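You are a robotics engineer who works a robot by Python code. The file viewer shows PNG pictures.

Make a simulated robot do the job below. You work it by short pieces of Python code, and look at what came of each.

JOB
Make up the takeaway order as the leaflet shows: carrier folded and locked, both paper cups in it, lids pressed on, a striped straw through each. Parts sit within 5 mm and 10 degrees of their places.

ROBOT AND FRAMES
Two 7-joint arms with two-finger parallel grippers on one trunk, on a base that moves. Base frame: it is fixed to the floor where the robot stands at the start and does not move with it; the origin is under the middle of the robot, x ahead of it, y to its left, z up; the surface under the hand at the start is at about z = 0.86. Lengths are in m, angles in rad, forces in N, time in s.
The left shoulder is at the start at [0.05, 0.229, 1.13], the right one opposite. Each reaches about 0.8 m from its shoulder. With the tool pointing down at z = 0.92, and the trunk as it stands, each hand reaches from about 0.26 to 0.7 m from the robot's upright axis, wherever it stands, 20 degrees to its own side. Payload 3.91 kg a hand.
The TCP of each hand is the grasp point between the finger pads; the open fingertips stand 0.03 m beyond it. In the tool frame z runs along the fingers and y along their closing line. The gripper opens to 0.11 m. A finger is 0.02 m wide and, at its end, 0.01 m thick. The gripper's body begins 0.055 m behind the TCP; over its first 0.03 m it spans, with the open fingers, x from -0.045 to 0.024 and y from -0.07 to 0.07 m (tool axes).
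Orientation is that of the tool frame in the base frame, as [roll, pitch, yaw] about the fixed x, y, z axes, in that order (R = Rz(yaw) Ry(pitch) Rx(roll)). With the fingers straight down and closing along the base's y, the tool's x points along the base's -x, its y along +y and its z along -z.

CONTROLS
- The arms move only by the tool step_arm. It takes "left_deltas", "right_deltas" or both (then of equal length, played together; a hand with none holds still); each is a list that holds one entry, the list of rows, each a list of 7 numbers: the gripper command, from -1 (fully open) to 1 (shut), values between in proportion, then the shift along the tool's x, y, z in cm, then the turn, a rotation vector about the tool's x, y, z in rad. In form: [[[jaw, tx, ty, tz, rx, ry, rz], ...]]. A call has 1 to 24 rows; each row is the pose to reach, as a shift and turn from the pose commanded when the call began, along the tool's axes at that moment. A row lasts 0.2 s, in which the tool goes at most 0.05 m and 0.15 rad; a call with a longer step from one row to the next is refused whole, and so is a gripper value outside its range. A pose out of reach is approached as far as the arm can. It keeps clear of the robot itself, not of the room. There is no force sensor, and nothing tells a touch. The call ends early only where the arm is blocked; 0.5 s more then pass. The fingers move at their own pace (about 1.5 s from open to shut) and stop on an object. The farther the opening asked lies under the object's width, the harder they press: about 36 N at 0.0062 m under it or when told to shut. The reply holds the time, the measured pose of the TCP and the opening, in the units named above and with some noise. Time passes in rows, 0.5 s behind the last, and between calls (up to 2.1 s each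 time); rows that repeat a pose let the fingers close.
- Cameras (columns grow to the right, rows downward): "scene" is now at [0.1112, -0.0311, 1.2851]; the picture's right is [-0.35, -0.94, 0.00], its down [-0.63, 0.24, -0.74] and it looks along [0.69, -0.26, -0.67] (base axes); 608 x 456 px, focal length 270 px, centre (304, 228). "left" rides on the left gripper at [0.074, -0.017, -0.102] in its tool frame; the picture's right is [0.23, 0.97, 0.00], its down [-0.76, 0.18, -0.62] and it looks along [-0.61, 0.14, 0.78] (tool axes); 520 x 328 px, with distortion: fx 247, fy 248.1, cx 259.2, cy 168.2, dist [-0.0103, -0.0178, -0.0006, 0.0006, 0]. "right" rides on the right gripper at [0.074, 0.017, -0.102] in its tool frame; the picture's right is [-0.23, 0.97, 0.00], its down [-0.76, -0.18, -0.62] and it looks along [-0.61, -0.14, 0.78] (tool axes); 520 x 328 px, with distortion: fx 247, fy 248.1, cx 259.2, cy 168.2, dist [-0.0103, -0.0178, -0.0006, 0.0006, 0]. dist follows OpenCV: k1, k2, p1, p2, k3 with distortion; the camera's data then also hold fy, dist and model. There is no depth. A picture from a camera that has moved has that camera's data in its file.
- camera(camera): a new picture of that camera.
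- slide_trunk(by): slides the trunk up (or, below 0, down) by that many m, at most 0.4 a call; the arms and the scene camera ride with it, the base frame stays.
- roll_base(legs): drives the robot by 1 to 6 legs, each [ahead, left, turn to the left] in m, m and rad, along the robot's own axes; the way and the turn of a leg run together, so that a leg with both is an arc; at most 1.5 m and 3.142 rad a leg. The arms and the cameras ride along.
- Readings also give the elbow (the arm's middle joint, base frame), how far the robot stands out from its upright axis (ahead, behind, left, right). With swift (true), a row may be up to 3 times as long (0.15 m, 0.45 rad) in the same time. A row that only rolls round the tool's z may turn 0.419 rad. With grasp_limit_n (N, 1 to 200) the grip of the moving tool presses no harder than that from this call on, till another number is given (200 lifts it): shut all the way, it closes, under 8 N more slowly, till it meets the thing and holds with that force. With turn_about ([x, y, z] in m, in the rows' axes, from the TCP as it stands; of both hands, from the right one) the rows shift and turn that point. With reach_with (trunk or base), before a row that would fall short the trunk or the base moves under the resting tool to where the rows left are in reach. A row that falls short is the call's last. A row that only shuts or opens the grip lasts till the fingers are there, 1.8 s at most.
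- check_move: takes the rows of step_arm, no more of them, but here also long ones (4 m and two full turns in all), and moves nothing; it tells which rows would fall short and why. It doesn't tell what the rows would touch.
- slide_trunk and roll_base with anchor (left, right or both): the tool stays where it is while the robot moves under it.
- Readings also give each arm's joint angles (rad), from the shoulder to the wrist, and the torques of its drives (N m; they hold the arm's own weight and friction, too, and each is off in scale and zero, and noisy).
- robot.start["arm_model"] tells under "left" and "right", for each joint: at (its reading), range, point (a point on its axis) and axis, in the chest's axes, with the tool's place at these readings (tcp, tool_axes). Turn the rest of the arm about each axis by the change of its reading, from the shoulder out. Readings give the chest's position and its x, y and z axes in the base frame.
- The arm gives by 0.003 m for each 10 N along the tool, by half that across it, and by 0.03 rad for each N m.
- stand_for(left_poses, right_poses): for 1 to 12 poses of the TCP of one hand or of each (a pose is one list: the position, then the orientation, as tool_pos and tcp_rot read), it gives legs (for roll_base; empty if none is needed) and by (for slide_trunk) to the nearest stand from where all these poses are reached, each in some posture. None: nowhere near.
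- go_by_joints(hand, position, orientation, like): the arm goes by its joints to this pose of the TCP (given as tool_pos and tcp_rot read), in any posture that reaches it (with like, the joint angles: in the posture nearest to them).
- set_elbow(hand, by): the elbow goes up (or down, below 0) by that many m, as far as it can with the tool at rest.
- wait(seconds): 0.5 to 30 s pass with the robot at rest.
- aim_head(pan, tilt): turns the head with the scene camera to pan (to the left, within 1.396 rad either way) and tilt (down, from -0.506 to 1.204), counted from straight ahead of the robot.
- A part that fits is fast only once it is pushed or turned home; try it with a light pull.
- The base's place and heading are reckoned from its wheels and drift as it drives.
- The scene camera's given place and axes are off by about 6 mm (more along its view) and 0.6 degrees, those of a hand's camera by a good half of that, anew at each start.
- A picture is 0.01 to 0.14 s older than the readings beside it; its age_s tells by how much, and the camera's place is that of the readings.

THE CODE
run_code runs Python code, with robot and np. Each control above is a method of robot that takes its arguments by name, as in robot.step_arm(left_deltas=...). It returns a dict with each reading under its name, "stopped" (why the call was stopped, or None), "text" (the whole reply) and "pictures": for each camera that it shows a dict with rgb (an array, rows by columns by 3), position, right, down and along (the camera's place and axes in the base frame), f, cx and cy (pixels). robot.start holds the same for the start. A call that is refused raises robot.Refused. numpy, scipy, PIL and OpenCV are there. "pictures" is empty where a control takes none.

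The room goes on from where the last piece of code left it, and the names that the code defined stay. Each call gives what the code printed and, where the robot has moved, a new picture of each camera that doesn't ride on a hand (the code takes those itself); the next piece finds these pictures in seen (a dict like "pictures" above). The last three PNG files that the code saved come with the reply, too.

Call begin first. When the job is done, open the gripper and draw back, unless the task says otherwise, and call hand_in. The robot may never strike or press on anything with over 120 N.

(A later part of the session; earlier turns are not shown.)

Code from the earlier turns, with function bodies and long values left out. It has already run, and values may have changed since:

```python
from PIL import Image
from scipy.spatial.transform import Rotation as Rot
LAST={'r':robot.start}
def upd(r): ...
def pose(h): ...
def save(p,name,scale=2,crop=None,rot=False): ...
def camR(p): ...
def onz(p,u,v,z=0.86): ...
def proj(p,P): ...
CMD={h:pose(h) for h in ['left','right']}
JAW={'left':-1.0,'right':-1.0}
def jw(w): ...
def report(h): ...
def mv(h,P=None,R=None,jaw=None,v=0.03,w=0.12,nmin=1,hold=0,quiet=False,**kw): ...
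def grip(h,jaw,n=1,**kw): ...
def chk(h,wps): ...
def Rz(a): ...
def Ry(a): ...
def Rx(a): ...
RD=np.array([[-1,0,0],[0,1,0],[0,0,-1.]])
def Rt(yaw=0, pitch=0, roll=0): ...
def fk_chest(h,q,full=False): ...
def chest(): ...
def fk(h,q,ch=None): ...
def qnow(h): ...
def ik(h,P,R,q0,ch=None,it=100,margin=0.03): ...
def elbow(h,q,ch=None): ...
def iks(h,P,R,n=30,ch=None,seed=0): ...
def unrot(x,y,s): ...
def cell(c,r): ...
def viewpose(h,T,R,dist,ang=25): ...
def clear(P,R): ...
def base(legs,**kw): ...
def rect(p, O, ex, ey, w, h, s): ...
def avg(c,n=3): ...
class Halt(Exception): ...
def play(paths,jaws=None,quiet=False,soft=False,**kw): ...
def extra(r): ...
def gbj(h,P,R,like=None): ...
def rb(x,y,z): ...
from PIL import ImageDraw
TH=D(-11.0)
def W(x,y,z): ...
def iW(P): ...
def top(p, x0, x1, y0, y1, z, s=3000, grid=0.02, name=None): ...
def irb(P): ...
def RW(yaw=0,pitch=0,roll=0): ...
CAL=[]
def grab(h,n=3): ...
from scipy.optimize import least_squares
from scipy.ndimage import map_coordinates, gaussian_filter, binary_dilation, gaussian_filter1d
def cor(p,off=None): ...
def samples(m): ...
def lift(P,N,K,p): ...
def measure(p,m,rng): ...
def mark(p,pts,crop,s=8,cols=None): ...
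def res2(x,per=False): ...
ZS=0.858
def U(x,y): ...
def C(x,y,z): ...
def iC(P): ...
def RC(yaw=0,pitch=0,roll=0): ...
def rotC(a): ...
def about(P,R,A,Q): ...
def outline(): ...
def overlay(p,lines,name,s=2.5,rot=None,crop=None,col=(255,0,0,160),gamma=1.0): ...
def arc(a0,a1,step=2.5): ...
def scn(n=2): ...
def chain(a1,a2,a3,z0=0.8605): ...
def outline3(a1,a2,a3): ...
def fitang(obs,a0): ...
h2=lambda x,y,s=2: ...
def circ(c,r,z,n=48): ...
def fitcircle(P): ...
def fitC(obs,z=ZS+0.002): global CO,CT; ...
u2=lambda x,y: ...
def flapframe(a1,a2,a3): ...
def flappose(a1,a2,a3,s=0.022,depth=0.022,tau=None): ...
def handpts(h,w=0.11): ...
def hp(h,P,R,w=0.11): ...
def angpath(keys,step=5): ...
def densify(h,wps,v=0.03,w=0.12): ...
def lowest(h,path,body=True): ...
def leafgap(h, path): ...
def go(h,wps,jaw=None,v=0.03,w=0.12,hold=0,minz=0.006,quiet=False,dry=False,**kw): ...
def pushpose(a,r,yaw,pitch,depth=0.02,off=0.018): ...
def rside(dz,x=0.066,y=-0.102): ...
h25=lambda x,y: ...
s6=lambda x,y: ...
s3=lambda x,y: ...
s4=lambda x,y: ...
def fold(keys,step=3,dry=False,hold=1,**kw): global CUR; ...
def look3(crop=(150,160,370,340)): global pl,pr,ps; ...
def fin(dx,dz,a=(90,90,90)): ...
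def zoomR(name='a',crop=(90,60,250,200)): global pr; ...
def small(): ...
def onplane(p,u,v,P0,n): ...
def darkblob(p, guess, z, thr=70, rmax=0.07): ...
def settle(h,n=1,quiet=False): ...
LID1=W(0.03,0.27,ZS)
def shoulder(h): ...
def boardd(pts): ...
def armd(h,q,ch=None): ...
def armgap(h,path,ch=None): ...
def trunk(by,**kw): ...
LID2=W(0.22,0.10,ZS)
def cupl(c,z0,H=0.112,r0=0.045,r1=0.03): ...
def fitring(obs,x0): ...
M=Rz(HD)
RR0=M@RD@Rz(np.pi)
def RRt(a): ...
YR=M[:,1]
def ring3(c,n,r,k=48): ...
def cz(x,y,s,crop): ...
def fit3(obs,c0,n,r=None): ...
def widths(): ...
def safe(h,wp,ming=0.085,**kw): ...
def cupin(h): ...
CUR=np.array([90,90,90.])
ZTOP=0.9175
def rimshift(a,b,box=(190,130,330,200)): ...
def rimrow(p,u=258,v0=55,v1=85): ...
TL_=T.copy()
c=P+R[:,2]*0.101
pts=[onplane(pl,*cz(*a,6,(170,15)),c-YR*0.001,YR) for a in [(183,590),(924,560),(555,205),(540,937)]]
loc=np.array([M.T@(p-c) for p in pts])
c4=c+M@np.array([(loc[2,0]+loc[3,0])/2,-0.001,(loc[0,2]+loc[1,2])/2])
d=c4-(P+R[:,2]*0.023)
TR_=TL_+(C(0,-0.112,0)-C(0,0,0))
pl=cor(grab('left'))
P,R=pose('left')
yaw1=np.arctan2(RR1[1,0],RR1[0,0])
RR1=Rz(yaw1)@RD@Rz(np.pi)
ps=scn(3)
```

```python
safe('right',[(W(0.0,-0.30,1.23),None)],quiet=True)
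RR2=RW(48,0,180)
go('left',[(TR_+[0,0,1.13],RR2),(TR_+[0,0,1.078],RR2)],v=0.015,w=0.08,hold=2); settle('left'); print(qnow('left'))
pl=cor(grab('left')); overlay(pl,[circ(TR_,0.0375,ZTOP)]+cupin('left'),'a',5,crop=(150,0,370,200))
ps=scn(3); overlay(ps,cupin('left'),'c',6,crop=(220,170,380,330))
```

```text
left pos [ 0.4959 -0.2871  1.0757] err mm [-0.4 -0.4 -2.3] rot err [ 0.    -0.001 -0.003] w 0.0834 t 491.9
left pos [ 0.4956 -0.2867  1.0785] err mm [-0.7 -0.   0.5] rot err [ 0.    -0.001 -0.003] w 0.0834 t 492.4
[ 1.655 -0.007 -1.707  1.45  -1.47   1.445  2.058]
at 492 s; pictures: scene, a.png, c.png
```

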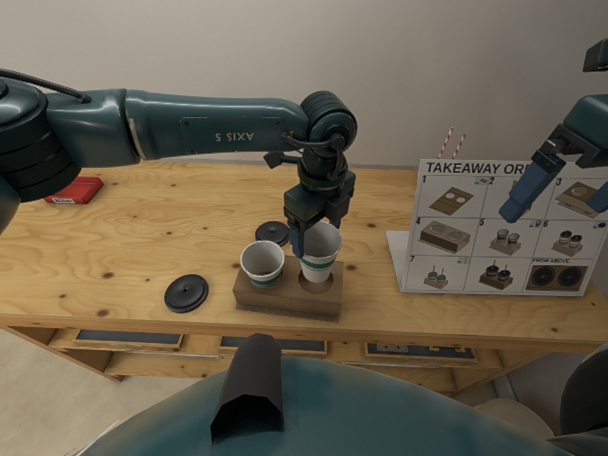

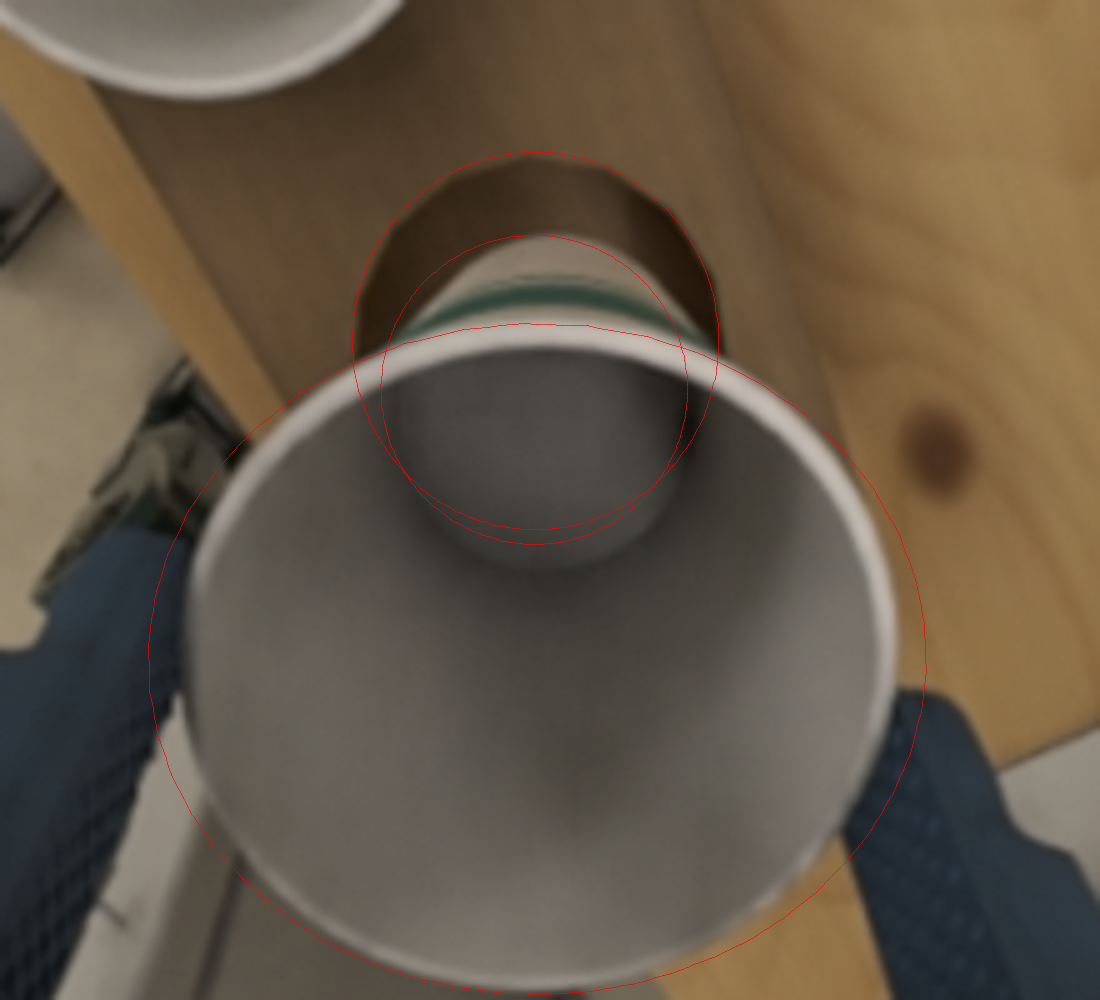

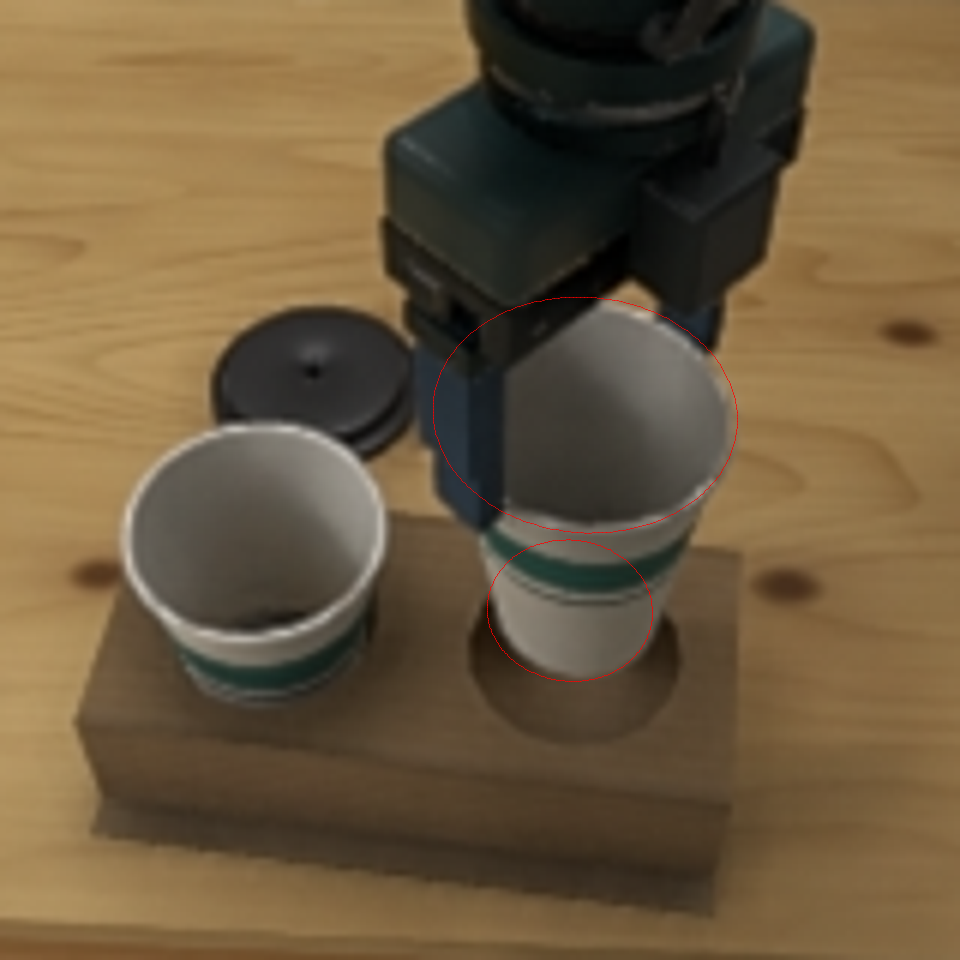

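```python
T=TR_-RR2[:,1]*0.001; T[2]=0
go('left',[(T+[0,0,1.015],RR2)],v=0.008,hold=1); ref=grab('left',2); print(rimrow(ref))
for z in [1.005,1.001,0.999,0.997,0.995,0.993]:
    go('left',[(T+[0,0,z],RR2)],v=0.005,hold=1,quiet=True); p=grab('left',2); rr=rimrow(p); print(z,pose('left')[0][2].round(4),rr,widths(),LAST['r']['left_joint torques'][:3])
    if abs(rr-rimrow(ref))>0.4: break
pl=cor(p); overlay(pl,[circ(TR_,0.0375,ZTOP)],'a',4,crop=(130,0,390,220)); ps=scn(3); overlay(ps,[],'c',6,crop=(220,170,380,330))
```

```text
left pos [ 0.4963 -0.2874  1.0165] err mm [ 0.6 -1.5  1.5] rot err [-0.001  0.    -0.003] w 0.0834 t 494.4
68.24
1.005 1.0058 68.23 (0.0834, 0.1099, 495.3) [9.81, 0.55, 4.89]
1.001 1.0017 68.24 (0.0834, 0.1099, 495.9) [9.31, -0.25, 4.66]
0.999 0.9993 68.24 (0.0834, 0.1099, 496.3) [9.47, -0.22, 4.58]
0.997 0.9991 68.24 (0.0834, 0.1099, 496.8) [9.32, -0.23, 4.55]
0.995 0.997 68.52 (0.0835, 0.1099, 497.3) [9.08, -0.22, 4.29]
0.993 0.9942 69.96 (0.0834, 0.1099, 497.8) [8.86, -0.07, 3.84]
at 498 s; pictures: scene, a.png, c.png
```

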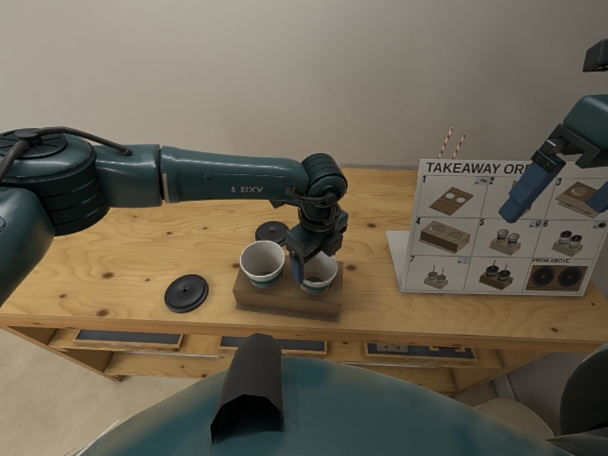

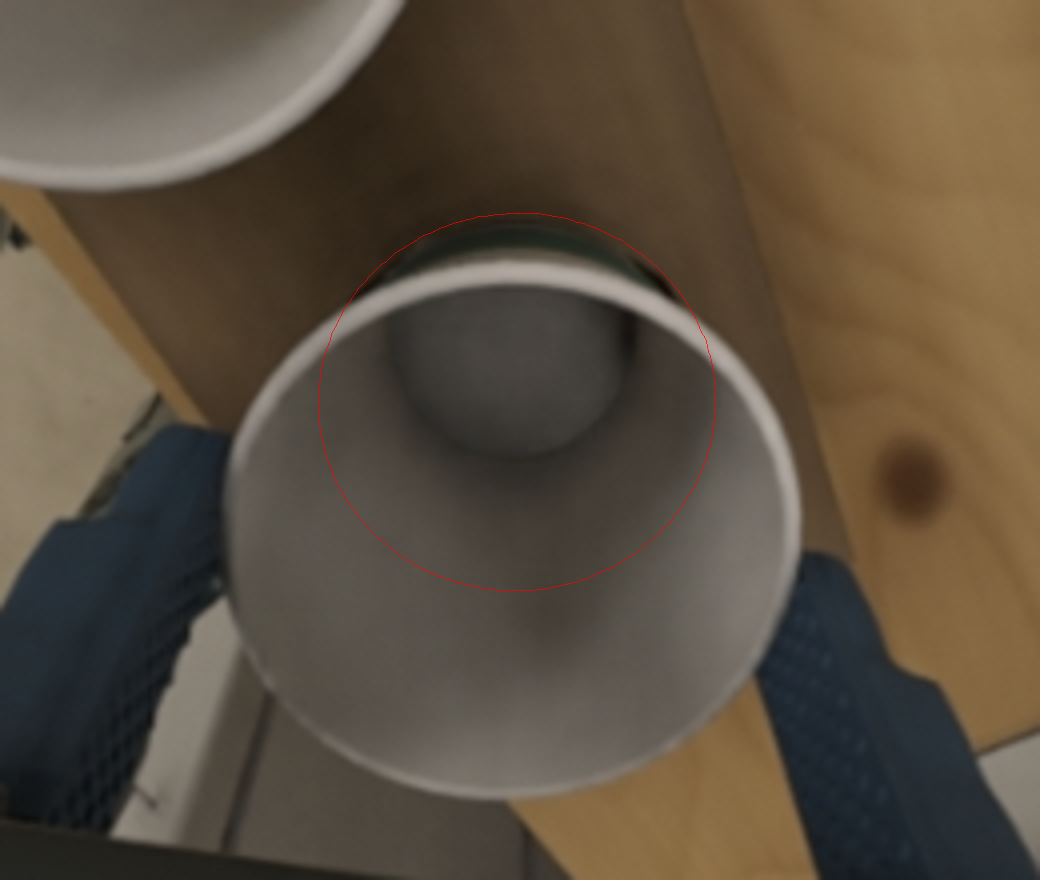

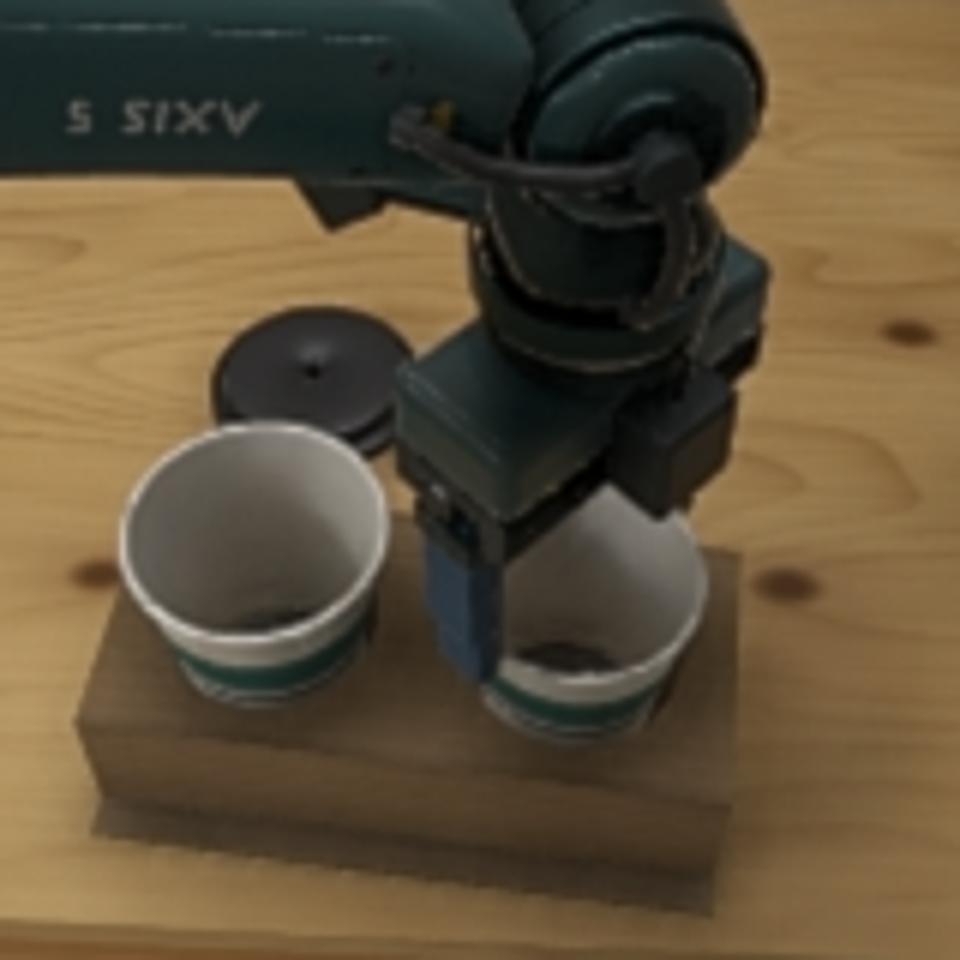

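```python
grip('left',jw(0.104),3); go('left',[(T+[0,0,1.035],RR2)],v=0.012,hold=1,jaw=-1)
RL=RW(85,0)   # closing line across the row of cups, camera on the right side
RIMV={'L':[],'R':[]}
RIMV['R'].append(cor(grab('left')))
go('left',[(TR_+[0,0,1.035],RL)],hold=2); RIMV['R'].append(cor(grab('left')))
go('left',[(TL_+[0,0,1.035],RL)],hold=2); RIMV['L'].append(cor(grab('left'))); print(qnow('left'))
def rimfit(p,c0,z=0.9712,r0=0.0435,show=None):
    # ridge of the bright rim bead in a top view
    s=4000; h=0.06; img=rect(p,np.array([c0[0]+h,c0[1]+h,z]),np.array([0,-1.,0]),np.array([-1.,0,0]),2*h,2*h,s); g=gaussian_filter(img[...,2].astype(float),2)
    pts=[]
    for a in np.linspace(0,2*np.pi,72,endpoint=False):
        rr=np.arange(r0-0.007,r0+0.008,0.00025); xs=(h-rr*np.sin(a))*s; ys=(h-rr*np.cos(a))*s
        pr_=map_coordinates(g,[ys,xs],order=1); d=gaussian_filter1d(pr_,1.5,order=1); k=d[4:-4].argmin()+4
        kk=pr_[max(0,k-10):k].argmax()+max(0,k-10)
        pts.append((c0[0]+rr[k]*np.cos(a),c0[1]+rr[k]*np.sin(a),-d[k]))
    pts=np.array(pts)
    def f(x): 
        d=pts[:,:2]-x[:2]; a=np.arctan2(d[:,1],d[:,0]); return (np.hypot(*d.T)-x[2]-x[3]*np.cos(2*a)-x[4]*np.sin(2*a))*1000
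    so=least_squares(f,[c0[0],c0[1],r0,0,0],loss='cauchy',f_scale=0.3,x_scale=0.001); x=so.x
    print('centre C',iC([x[0],x[1],0])[:2],'r',round(x[2],4),'oval mm',round(2*1000*np.hypot(x[3],x[4]),2),'med',round(np.median(np.abs(so.fun)),2))
    im=Image.fromarray(img); d=ImageDraw.Draw(im)
    for px,py,_ in pts: u=(c0[1]+h-py)*s; v=(c0[0]+h-px)*s; d.ellipse([u-1,v-1,u+1,v+1],fill='red')
    return np.array([x[0],x[1],0]),np.array(im)
o=[rimfit(RIMV['R'][0],TR_),rimfit(RIMV['R'][1],TR_),rimfit(RIMV['L'][0],TL_)]
Image.fromarray(np.hstack([a[1] for a in o])).save('a.png')
```

```text
left pos [ 0.4966 -0.2846  0.9931] err mm [0.9 1.3 0.1] rot err [ 0.001 -0.002  0.007] w 0.1045 t 499.0
left pos [ 0.4967 -0.286   1.0362] err mm [ 1.  -0.1  1.2] rot err [-0.    -0.003  0.007] w 0.1099 t 500.2
left pos [ 0.4964 -0.2856  1.0363] err mm [0.1 1.1 1.3] rot err [ 0.002 -0.003  0.006] w 0.1099 t 505.0
left pos [ 0.5249 -0.1785  1.0374] err mm [ 0.9 -0.4  2.4] rot err [-0.    -0.005  0.006] w 0.1099 t 506.4
[ 1.58   0.3   -1.754  1.611 -1.573  1.389 -0.567]
centre C [ 0.0694 -0.0508] r 0.0451 oval mm 1.01 med 0.07
centre C [ 0.0715 -0.0534] r 0.0449 oval mm 1.5 med 0.09
centre C [0.0719 0.0584] r 0.0456 oval mm 0.2 med 0.1
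at 506 s; pictures: scene, a.png
```

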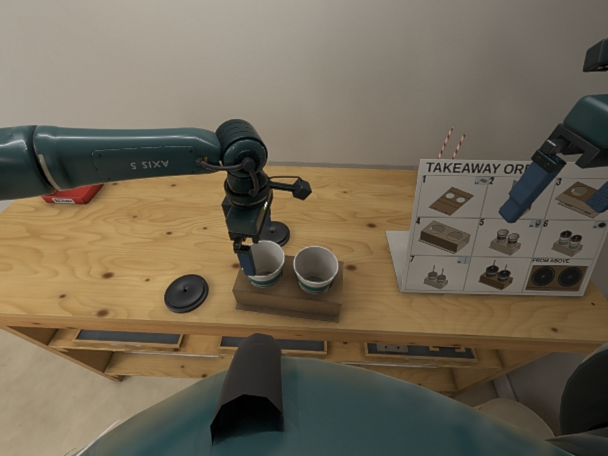

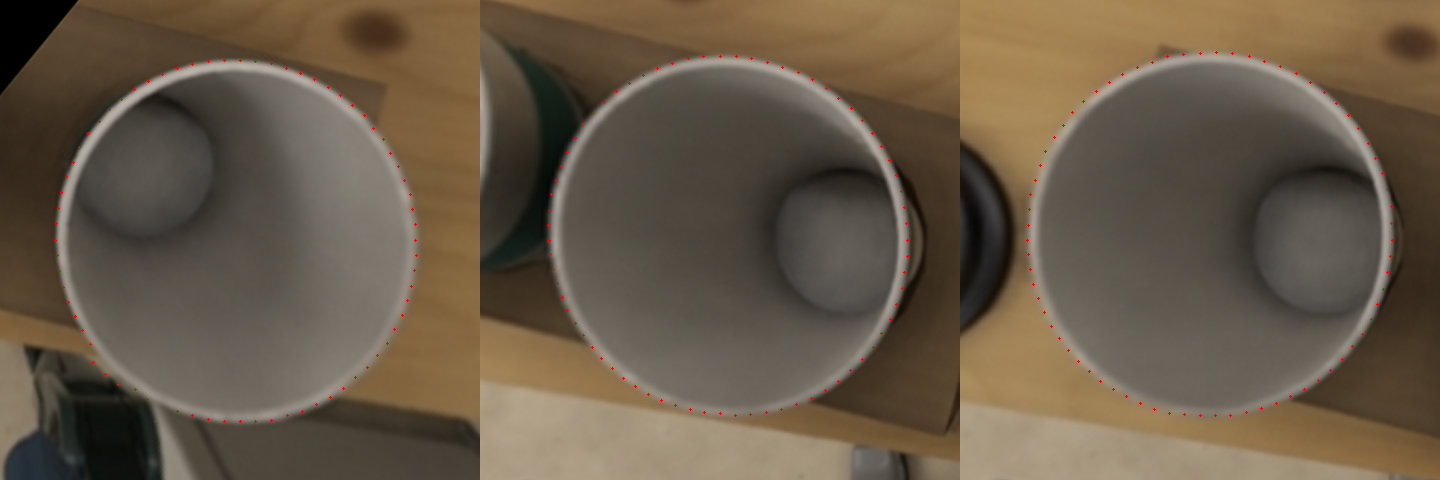

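```python
RIMC={}
for k,T in [('R',o[1][0]),('L',o[2][0])]:
    go('left',[(T+[0,0,1.035],RL),(T+[0,0,1.012],RL)],v=0.015,hold=2,quiet=True); p=cor(grab('left',4)); RIMV[k].append(p)
    RIMC[k],_=rimfit(p,T); go('left',[(T+[0,0,1.04],RL)],quiet=True)
go('left',[(LID1+[0,0,1.04-ZS],RL),(LID1+[0,0,0.915-ZS],RL)],hold=2); pl=cor(grab('left'))
def holefit(p,guess,z):
    uv=proj(p,[guess[0],guess[1],z])[0]; g=p['rgb'].astype(float).mean(2); g=gaussian_filter(g,1.0)
    u0,v0=np.round(uv).astype(int); w=g[v0-12:v0+13,u0-12:u0+13]; bg=np.median(w); dark=bg-w.min(); bright=w.max()-bg
    d=(bg-w) if dark>bright*0.7 else (w-bg); mk=np.clip(d-0.5*d.max(),0,None); vv,uu=np.mgrid[-12:13,-12:13]
    return (u0+(mk*uu).sum()/mk.sum(),v0+(mk*vv).sum()/mk.sum())
uv=holefit(pl,LID1,0.8732); X=onz(pl,*uv,0.8732); print(uv,iW(X))
overlay(pl,[circ(X,0.048,ZS+0.001),circ(X,0.004,0.8732)],'a',5,crop=(160,10,360,200),gamma=0.6)
```

```text
centre C [ 0.0725 -0.051 ] r 0.0452 oval mm 1.53 med 0.08
centre C [0.0712 0.0591] r 0.0457 oval mm 0.52 med 0.12
left pos [0.5231 0.0052 0.9164] err mm [-0.9  0.9  1.4] rot err [ 0.002 -0.003  0.006] w 0.1099 t 516.3
(np.float64(245.25695644591585), np.float64(118.524541708041)) [0.0373 0.2647 0.8732]
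at 516 s; pictures: scene, a.png
```

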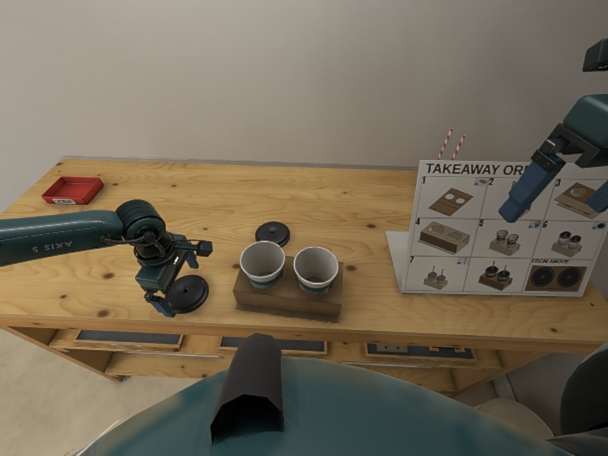

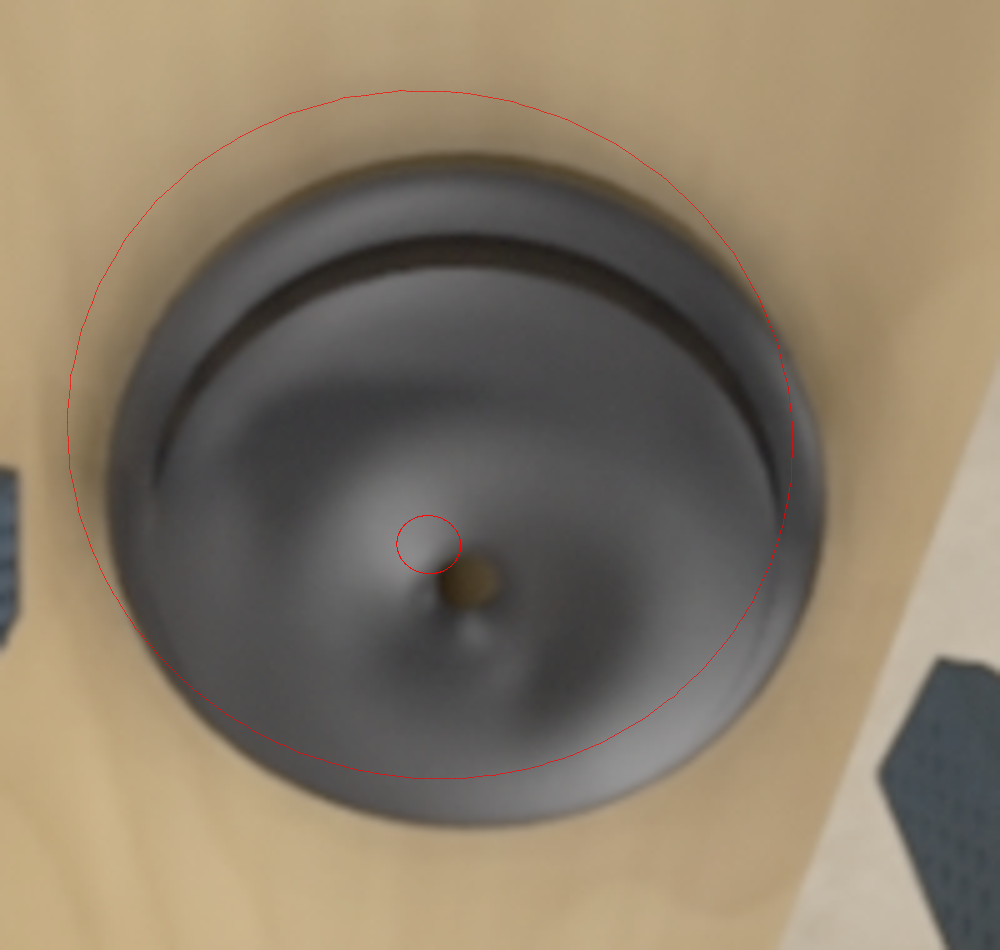

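```python
X=onz(pl,*cz(467,581,5,(160,10)),0.8732); print(iW(X))
P,R=pose('left'); d=np.r_[(X-P)[:2],0]; Pc=CMD['left'][0]+d
go('left',[(np.r_[Pc[:2],0.900],RL),(np.r_[Pc[:2],0.8905],RL)],v=0.006,hold=2); print(LAST['r']['left_joint torques'])
grip('left',1,grasp_limit_n=8); grip('left',1,2); ZG=pose('left')[0][2]; print(ZG)
G0=cor(grab('left'))
go('left',[(np.r_[Pc[:2],0.93],RL)],v=0.012,hold=1)
G1=cor(grab('left')); P,R=G1['tool']; zl=ZG-0.8595
def lidlines(P,R,off=(0,0)):
    c=lambda z: P+R@np.array([off[0],off[1],z]); return [ring3(c(zl),R[:,2],0.048),ring3(c(zl-0.007),R[:,2],0.048),ring3(c(zl-0.0152),R[:,2],0.004),ring3(c(zl-0.0152),R[:,2],0.040)]
overlay(G1,lidlines(P,R),'a',5.5,crop=(160,35,360,215),gamma=0.6)
```

```text
[0.0319 0.269  0.8732]
left pos [0.5265 0.0029 0.891 ] err mm [0.  0.8 0.5] rot err [ 0.002 -0.003  0.006] w 0.1099 t 517.8
[9.26, 1.14, 4.26, 1.19, 0.02, -0.03, 0.17]
left pos [0.5265 0.0031 0.8911] err mm [0.  1.  0.6] rot err [ 0.002 -0.005  0.006] w 0.0952 t 519.2
left pos [0.5265 0.0031 0.8911] err mm [0.  1.  0.6] rot err [ 0.002 -0.005  0.006] w 0.0952 t 519.7
0.8911
left pos [0.526  0.0021 0.9301] err mm [-0.5  0.   0.1] rot err [ 0.002 -0.005  0.006] w 0.0952 t 520.9
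at 521 s; pictures: scene, a.png
```

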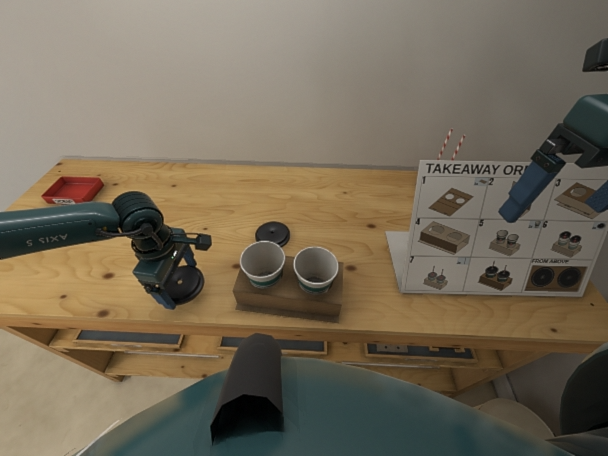

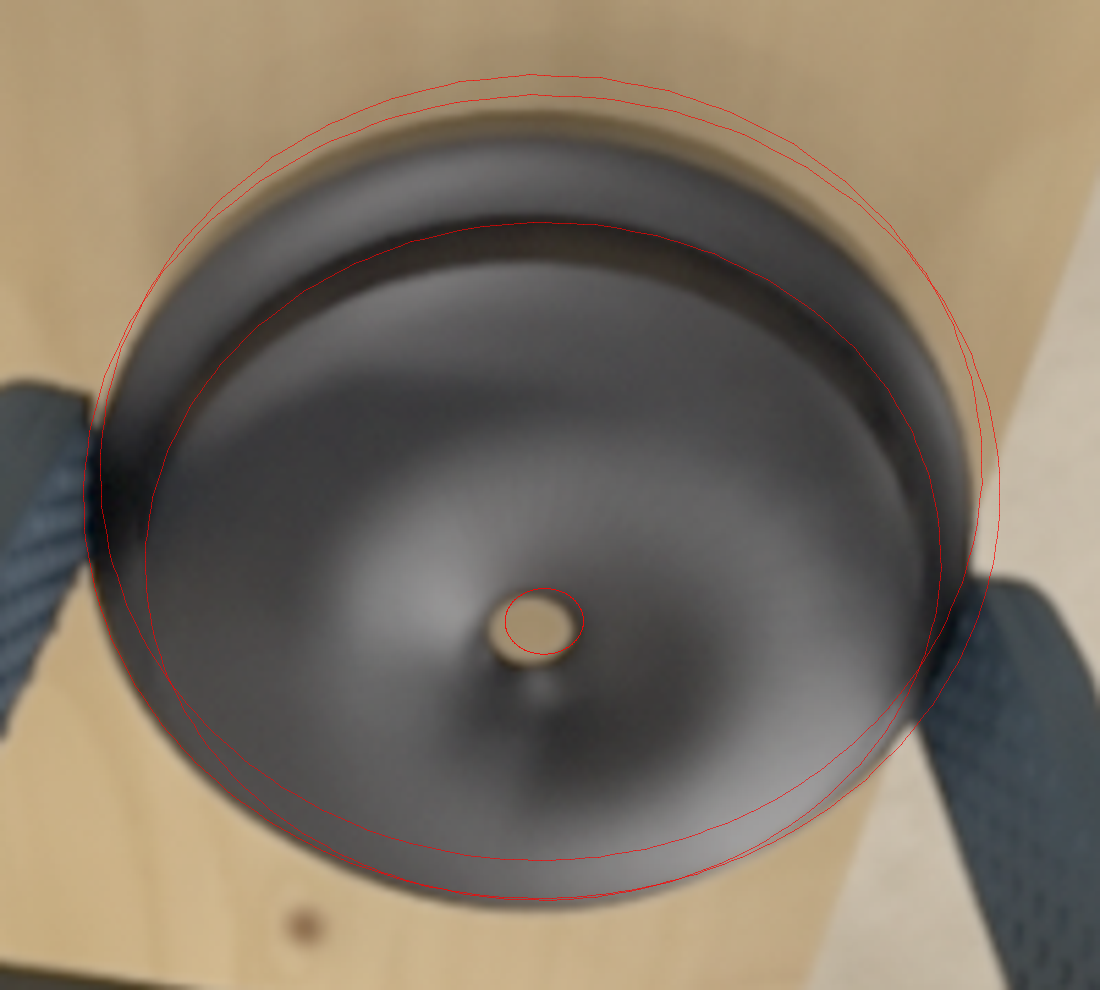

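```python
MOUNT={}
for h in ['left','right']:
    L=[p for p in CAL if p['cam']==h]
    T_=np.array([p['tool'][1].T@(p['position']-p['tool'][0]) for p in L]); Rs=Rot.from_matrix([p['tool'][1].T@camR(p) for p in L])
    Rm=Rs.mean(); print(h,T_.mean(0),T_.std(0)*1000,(Rm.inv()*Rs).as_rotvec().std(0)); MOUNT[h]=(T_.mean(0),Rm.as_matrix())
for i in range(5):
    r=upd(robot.camera(camera='left')); p=r['pictures']['left']; print(np.array(r['left_tool_pos']),r['left_tcp_rot'],p['position'],p['along'],r['t'])
P,R=pose('left'); Pk,Rk=fk('left',qnow('left')); print((Pk-P)*1000,Rot.from_matrix(Rk@R.T).as_rotvec())
for p in [G0,G1,pl]+RIMV['L']+RIMV['R']:
    P,R=p['tool']; print((R.T@(p['position']-P))*1000,Rot.from_matrix(MOUNT['left'][1].T@R.T@camR(p)).as_rotvec())
```

```text
left [ 0.0739 -0.0165 -0.1015] [1.0493 0.6345 1.0295] [0.0017 0.0015 0.0008]
right [ 0.0741  0.0175 -0.1008] [0.7528 0.7533 0.9346] [0.0013 0.0006 0.0007]
Traceback (most recent call last):
  File "code99", line 8, in <module>
    r=upd(robot.camera(camera='left')); p=r['pictures']['left']; print(np.array(r['left_tool_pos']),r['left_tcp_rot'],p['position'],p['along'],r['t'])
                                                                                ~^^^^^^^^^^^^^^^^^
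KeyError: 'left_tool_pos'
at 521 s; pictures: none, as the robot has not moved
```

```python
import inspect
print(CMD, JAW)
print(RIMC, zl)
print(pose('left'))
pL=cor(grab('left',2))
save(pL,'l.png',2)
s=scn(1)
save(s,'s.png',2)
```

```text
{'left': (array([0.5265, 0.0021, 0.93  ]), array([[-0.2756, -0.9613,  0.    ],
       [-0.9613,  0.2756,  0.    ],
       [ 0.    ,  0.    , -1.    ]])), 'right': (array([ 0.3858, -0.5495,  1.23  ]), array([[ 0.9995,  0.033 , -0.0001],
       [ 0.033 , -0.9994,  0.0036],
       [ 0.    , -0.0036, -1.    ]]))} {'left': 1, 'right': -1}
{'R': array([ 0.4989, -0.2867,  0.    ]), 'L': array([ 0.525 , -0.1797,  0.    ])} 0.03159999999999996
(array([0.526 , 0.0021, 0.9301]), array([[-0.2698, -0.9629,  0.0052],
       [-0.9629,  0.2698,  0.0016],
       [-0.003 , -0.0046, -1.    ]]))
at 521 s; pictures: l.png, s.png
```

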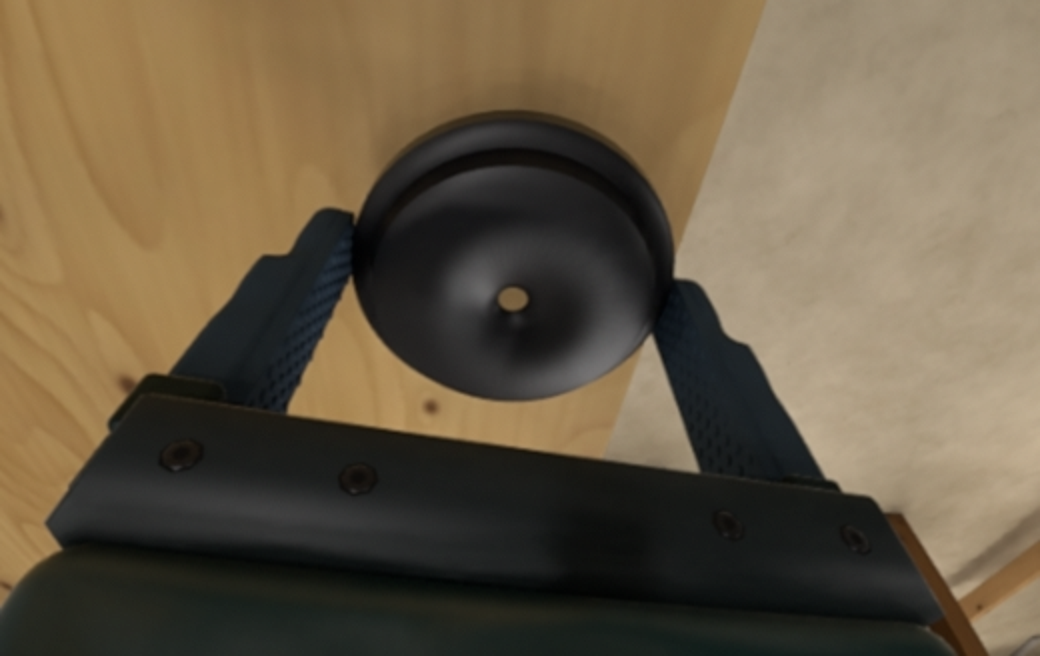

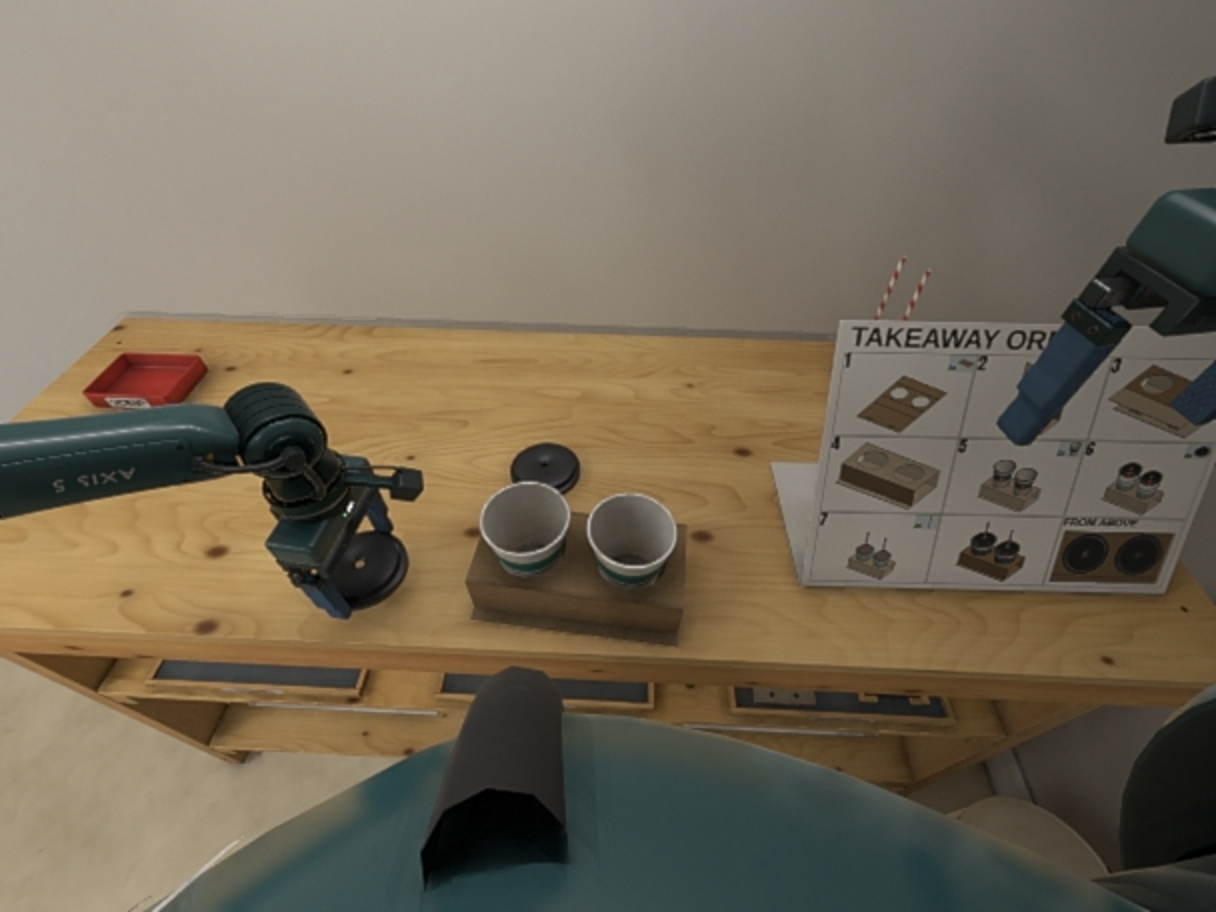

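```python
print(RL, iW(RIMC['L']), iW(RIMC['R']))
P0=CMD['left'][0].copy()
tL=RIMC['L'].copy()
# lid offset in tool: x -1.7mm ; y treat as 0 (centred by fingers)
offx=-0.0017
tgt=tL-RL[:,0]*offx
wp=[(np.array([P0[0],P0[1],1.05]),RL),(np.array([tgt[0],tgt[1],1.05]),RL),(np.array([tgt[0],tgt[1],1.03]),RL)]
go('left',wp,v=0.025)
settle('left',2)
pL=cor(grab('left',3))
T=pL['tool']
print(T)
overlay(pL,[circ(tL,0.0455,0.9725)]+lidlines(T[0],T[1],(offx,0)),'l.png',2.5)
save(pL,'l2.png',2.5)
```

```text
[[-0.2756 -0.9613  0.    ]
 [-0.9613  0.2756  0.    ]
 [ 0.      0.     -1.    ]] [0.0661 0.0896 0.    ] [ 0.061  -0.0205  0.    ]
left pos [ 0.5249 -0.1803  1.0305] err mm [0.4 1.  0.5] rot err [ 0.002 -0.003  0.006] w 0.0952 t 524.1
left pos [ 0.524  -0.1826  1.0288] err mm [-0.5 -1.3 -1.2] rot err [-0.002  0.003 -0.002] w 0.0952 t 525.3
(array([ 0.524 , -0.1826,  1.0288]), array([[-0.2775, -0.9607, -0.0033],
       [-0.9607,  0.2775, -0.0022],
       [ 0.003 ,  0.0026, -1.    ]]))
at 525 s; pictures: scene, l.png.png, l2.png
```

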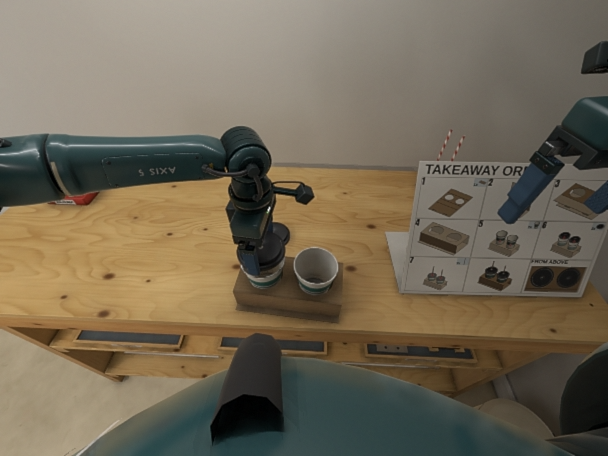

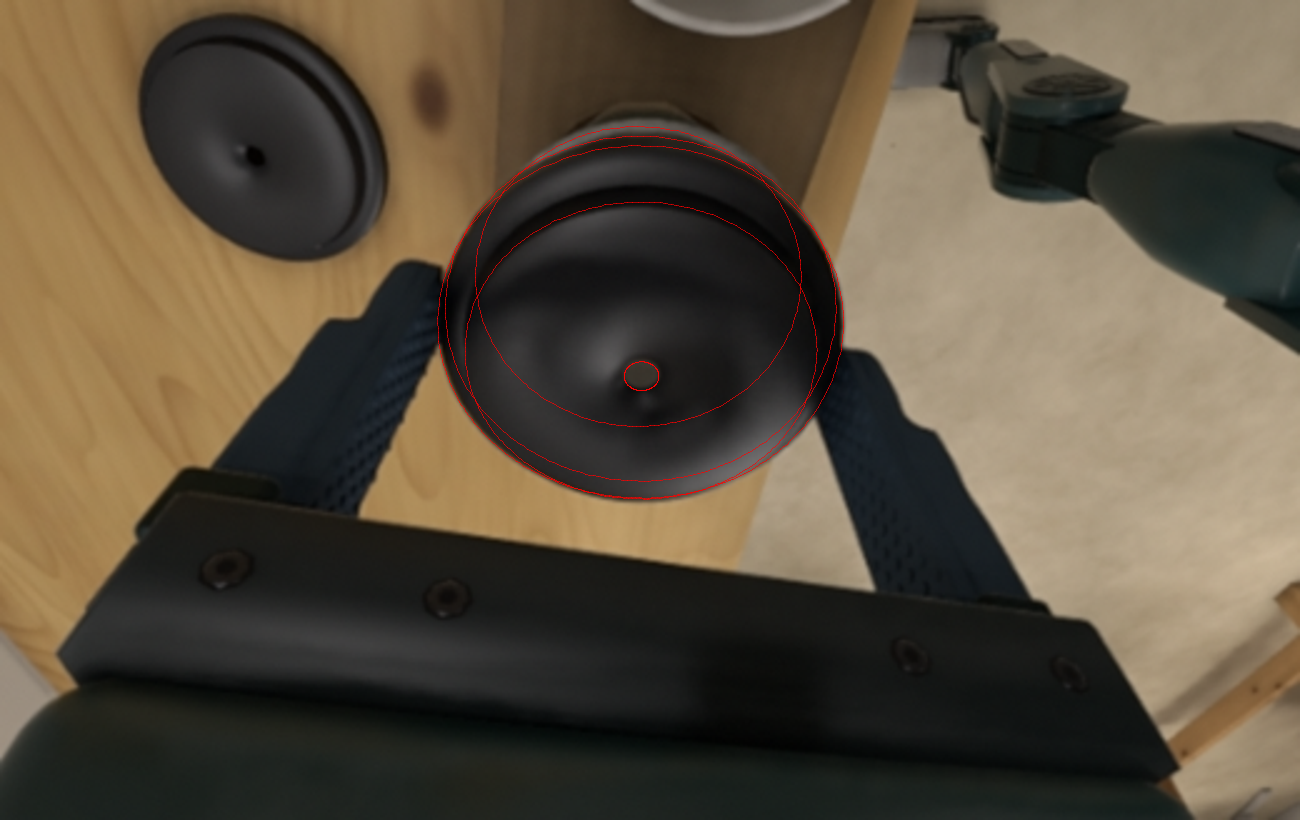

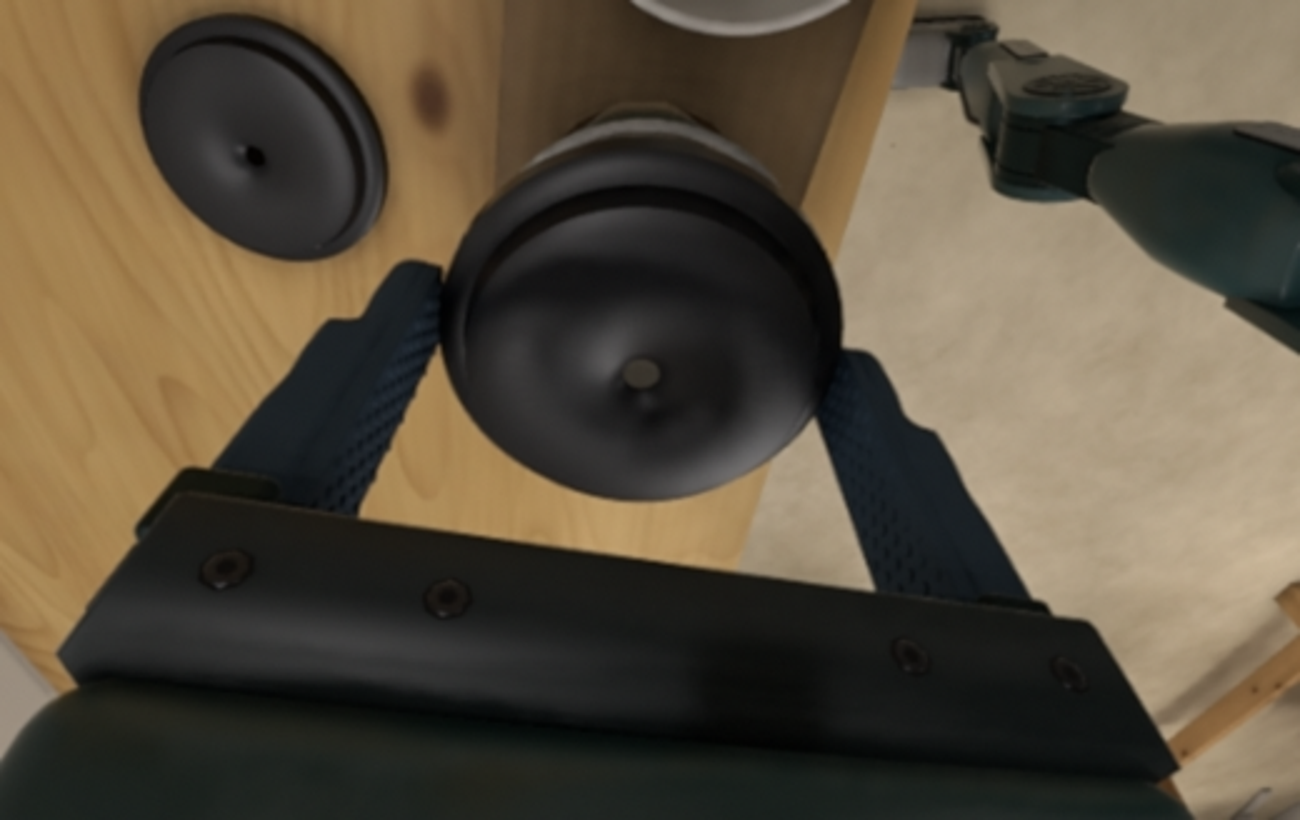

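```python
def tq(h):
    r=LAST if 'LAST' in globals() else None
    return r
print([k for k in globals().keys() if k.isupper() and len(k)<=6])
r=mv('left',np.array([tgt[0],tgt[1],1.010]),RL,v=0.01,hold=2)
print(type(r), r.keys() if isinstance(r,dict) else r)
pL=cor(grab('left',3))
T=CMD['left']
overlay(pL,[circ(tL,0.0455,0.9725)]+lidlines(T[0],T[1],(offx,0)),'l',5,crop=(160,30,360,210),gamma=0.6)
save(pL,'l2.png',5,crop=(160,30,360,210))
s=scn(3)
save(s,'s.png',8,crop=(220,210,350,320))
```

```text
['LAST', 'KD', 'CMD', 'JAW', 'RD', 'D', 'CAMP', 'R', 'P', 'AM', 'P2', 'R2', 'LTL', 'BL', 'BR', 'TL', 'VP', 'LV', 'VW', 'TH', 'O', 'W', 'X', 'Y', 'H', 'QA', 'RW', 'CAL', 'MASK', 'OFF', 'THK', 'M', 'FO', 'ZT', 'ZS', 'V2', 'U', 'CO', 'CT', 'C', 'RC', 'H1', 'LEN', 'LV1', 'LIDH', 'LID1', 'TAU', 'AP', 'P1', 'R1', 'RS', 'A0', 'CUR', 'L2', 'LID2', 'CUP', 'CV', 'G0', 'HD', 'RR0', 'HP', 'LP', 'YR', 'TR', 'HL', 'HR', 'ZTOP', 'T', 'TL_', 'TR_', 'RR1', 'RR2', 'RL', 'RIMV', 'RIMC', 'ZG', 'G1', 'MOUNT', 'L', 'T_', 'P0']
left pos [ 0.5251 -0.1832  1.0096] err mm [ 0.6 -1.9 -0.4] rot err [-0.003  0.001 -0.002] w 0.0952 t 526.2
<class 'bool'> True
at 526 s; pictures: scene, l.png, l2.png, s.png
```

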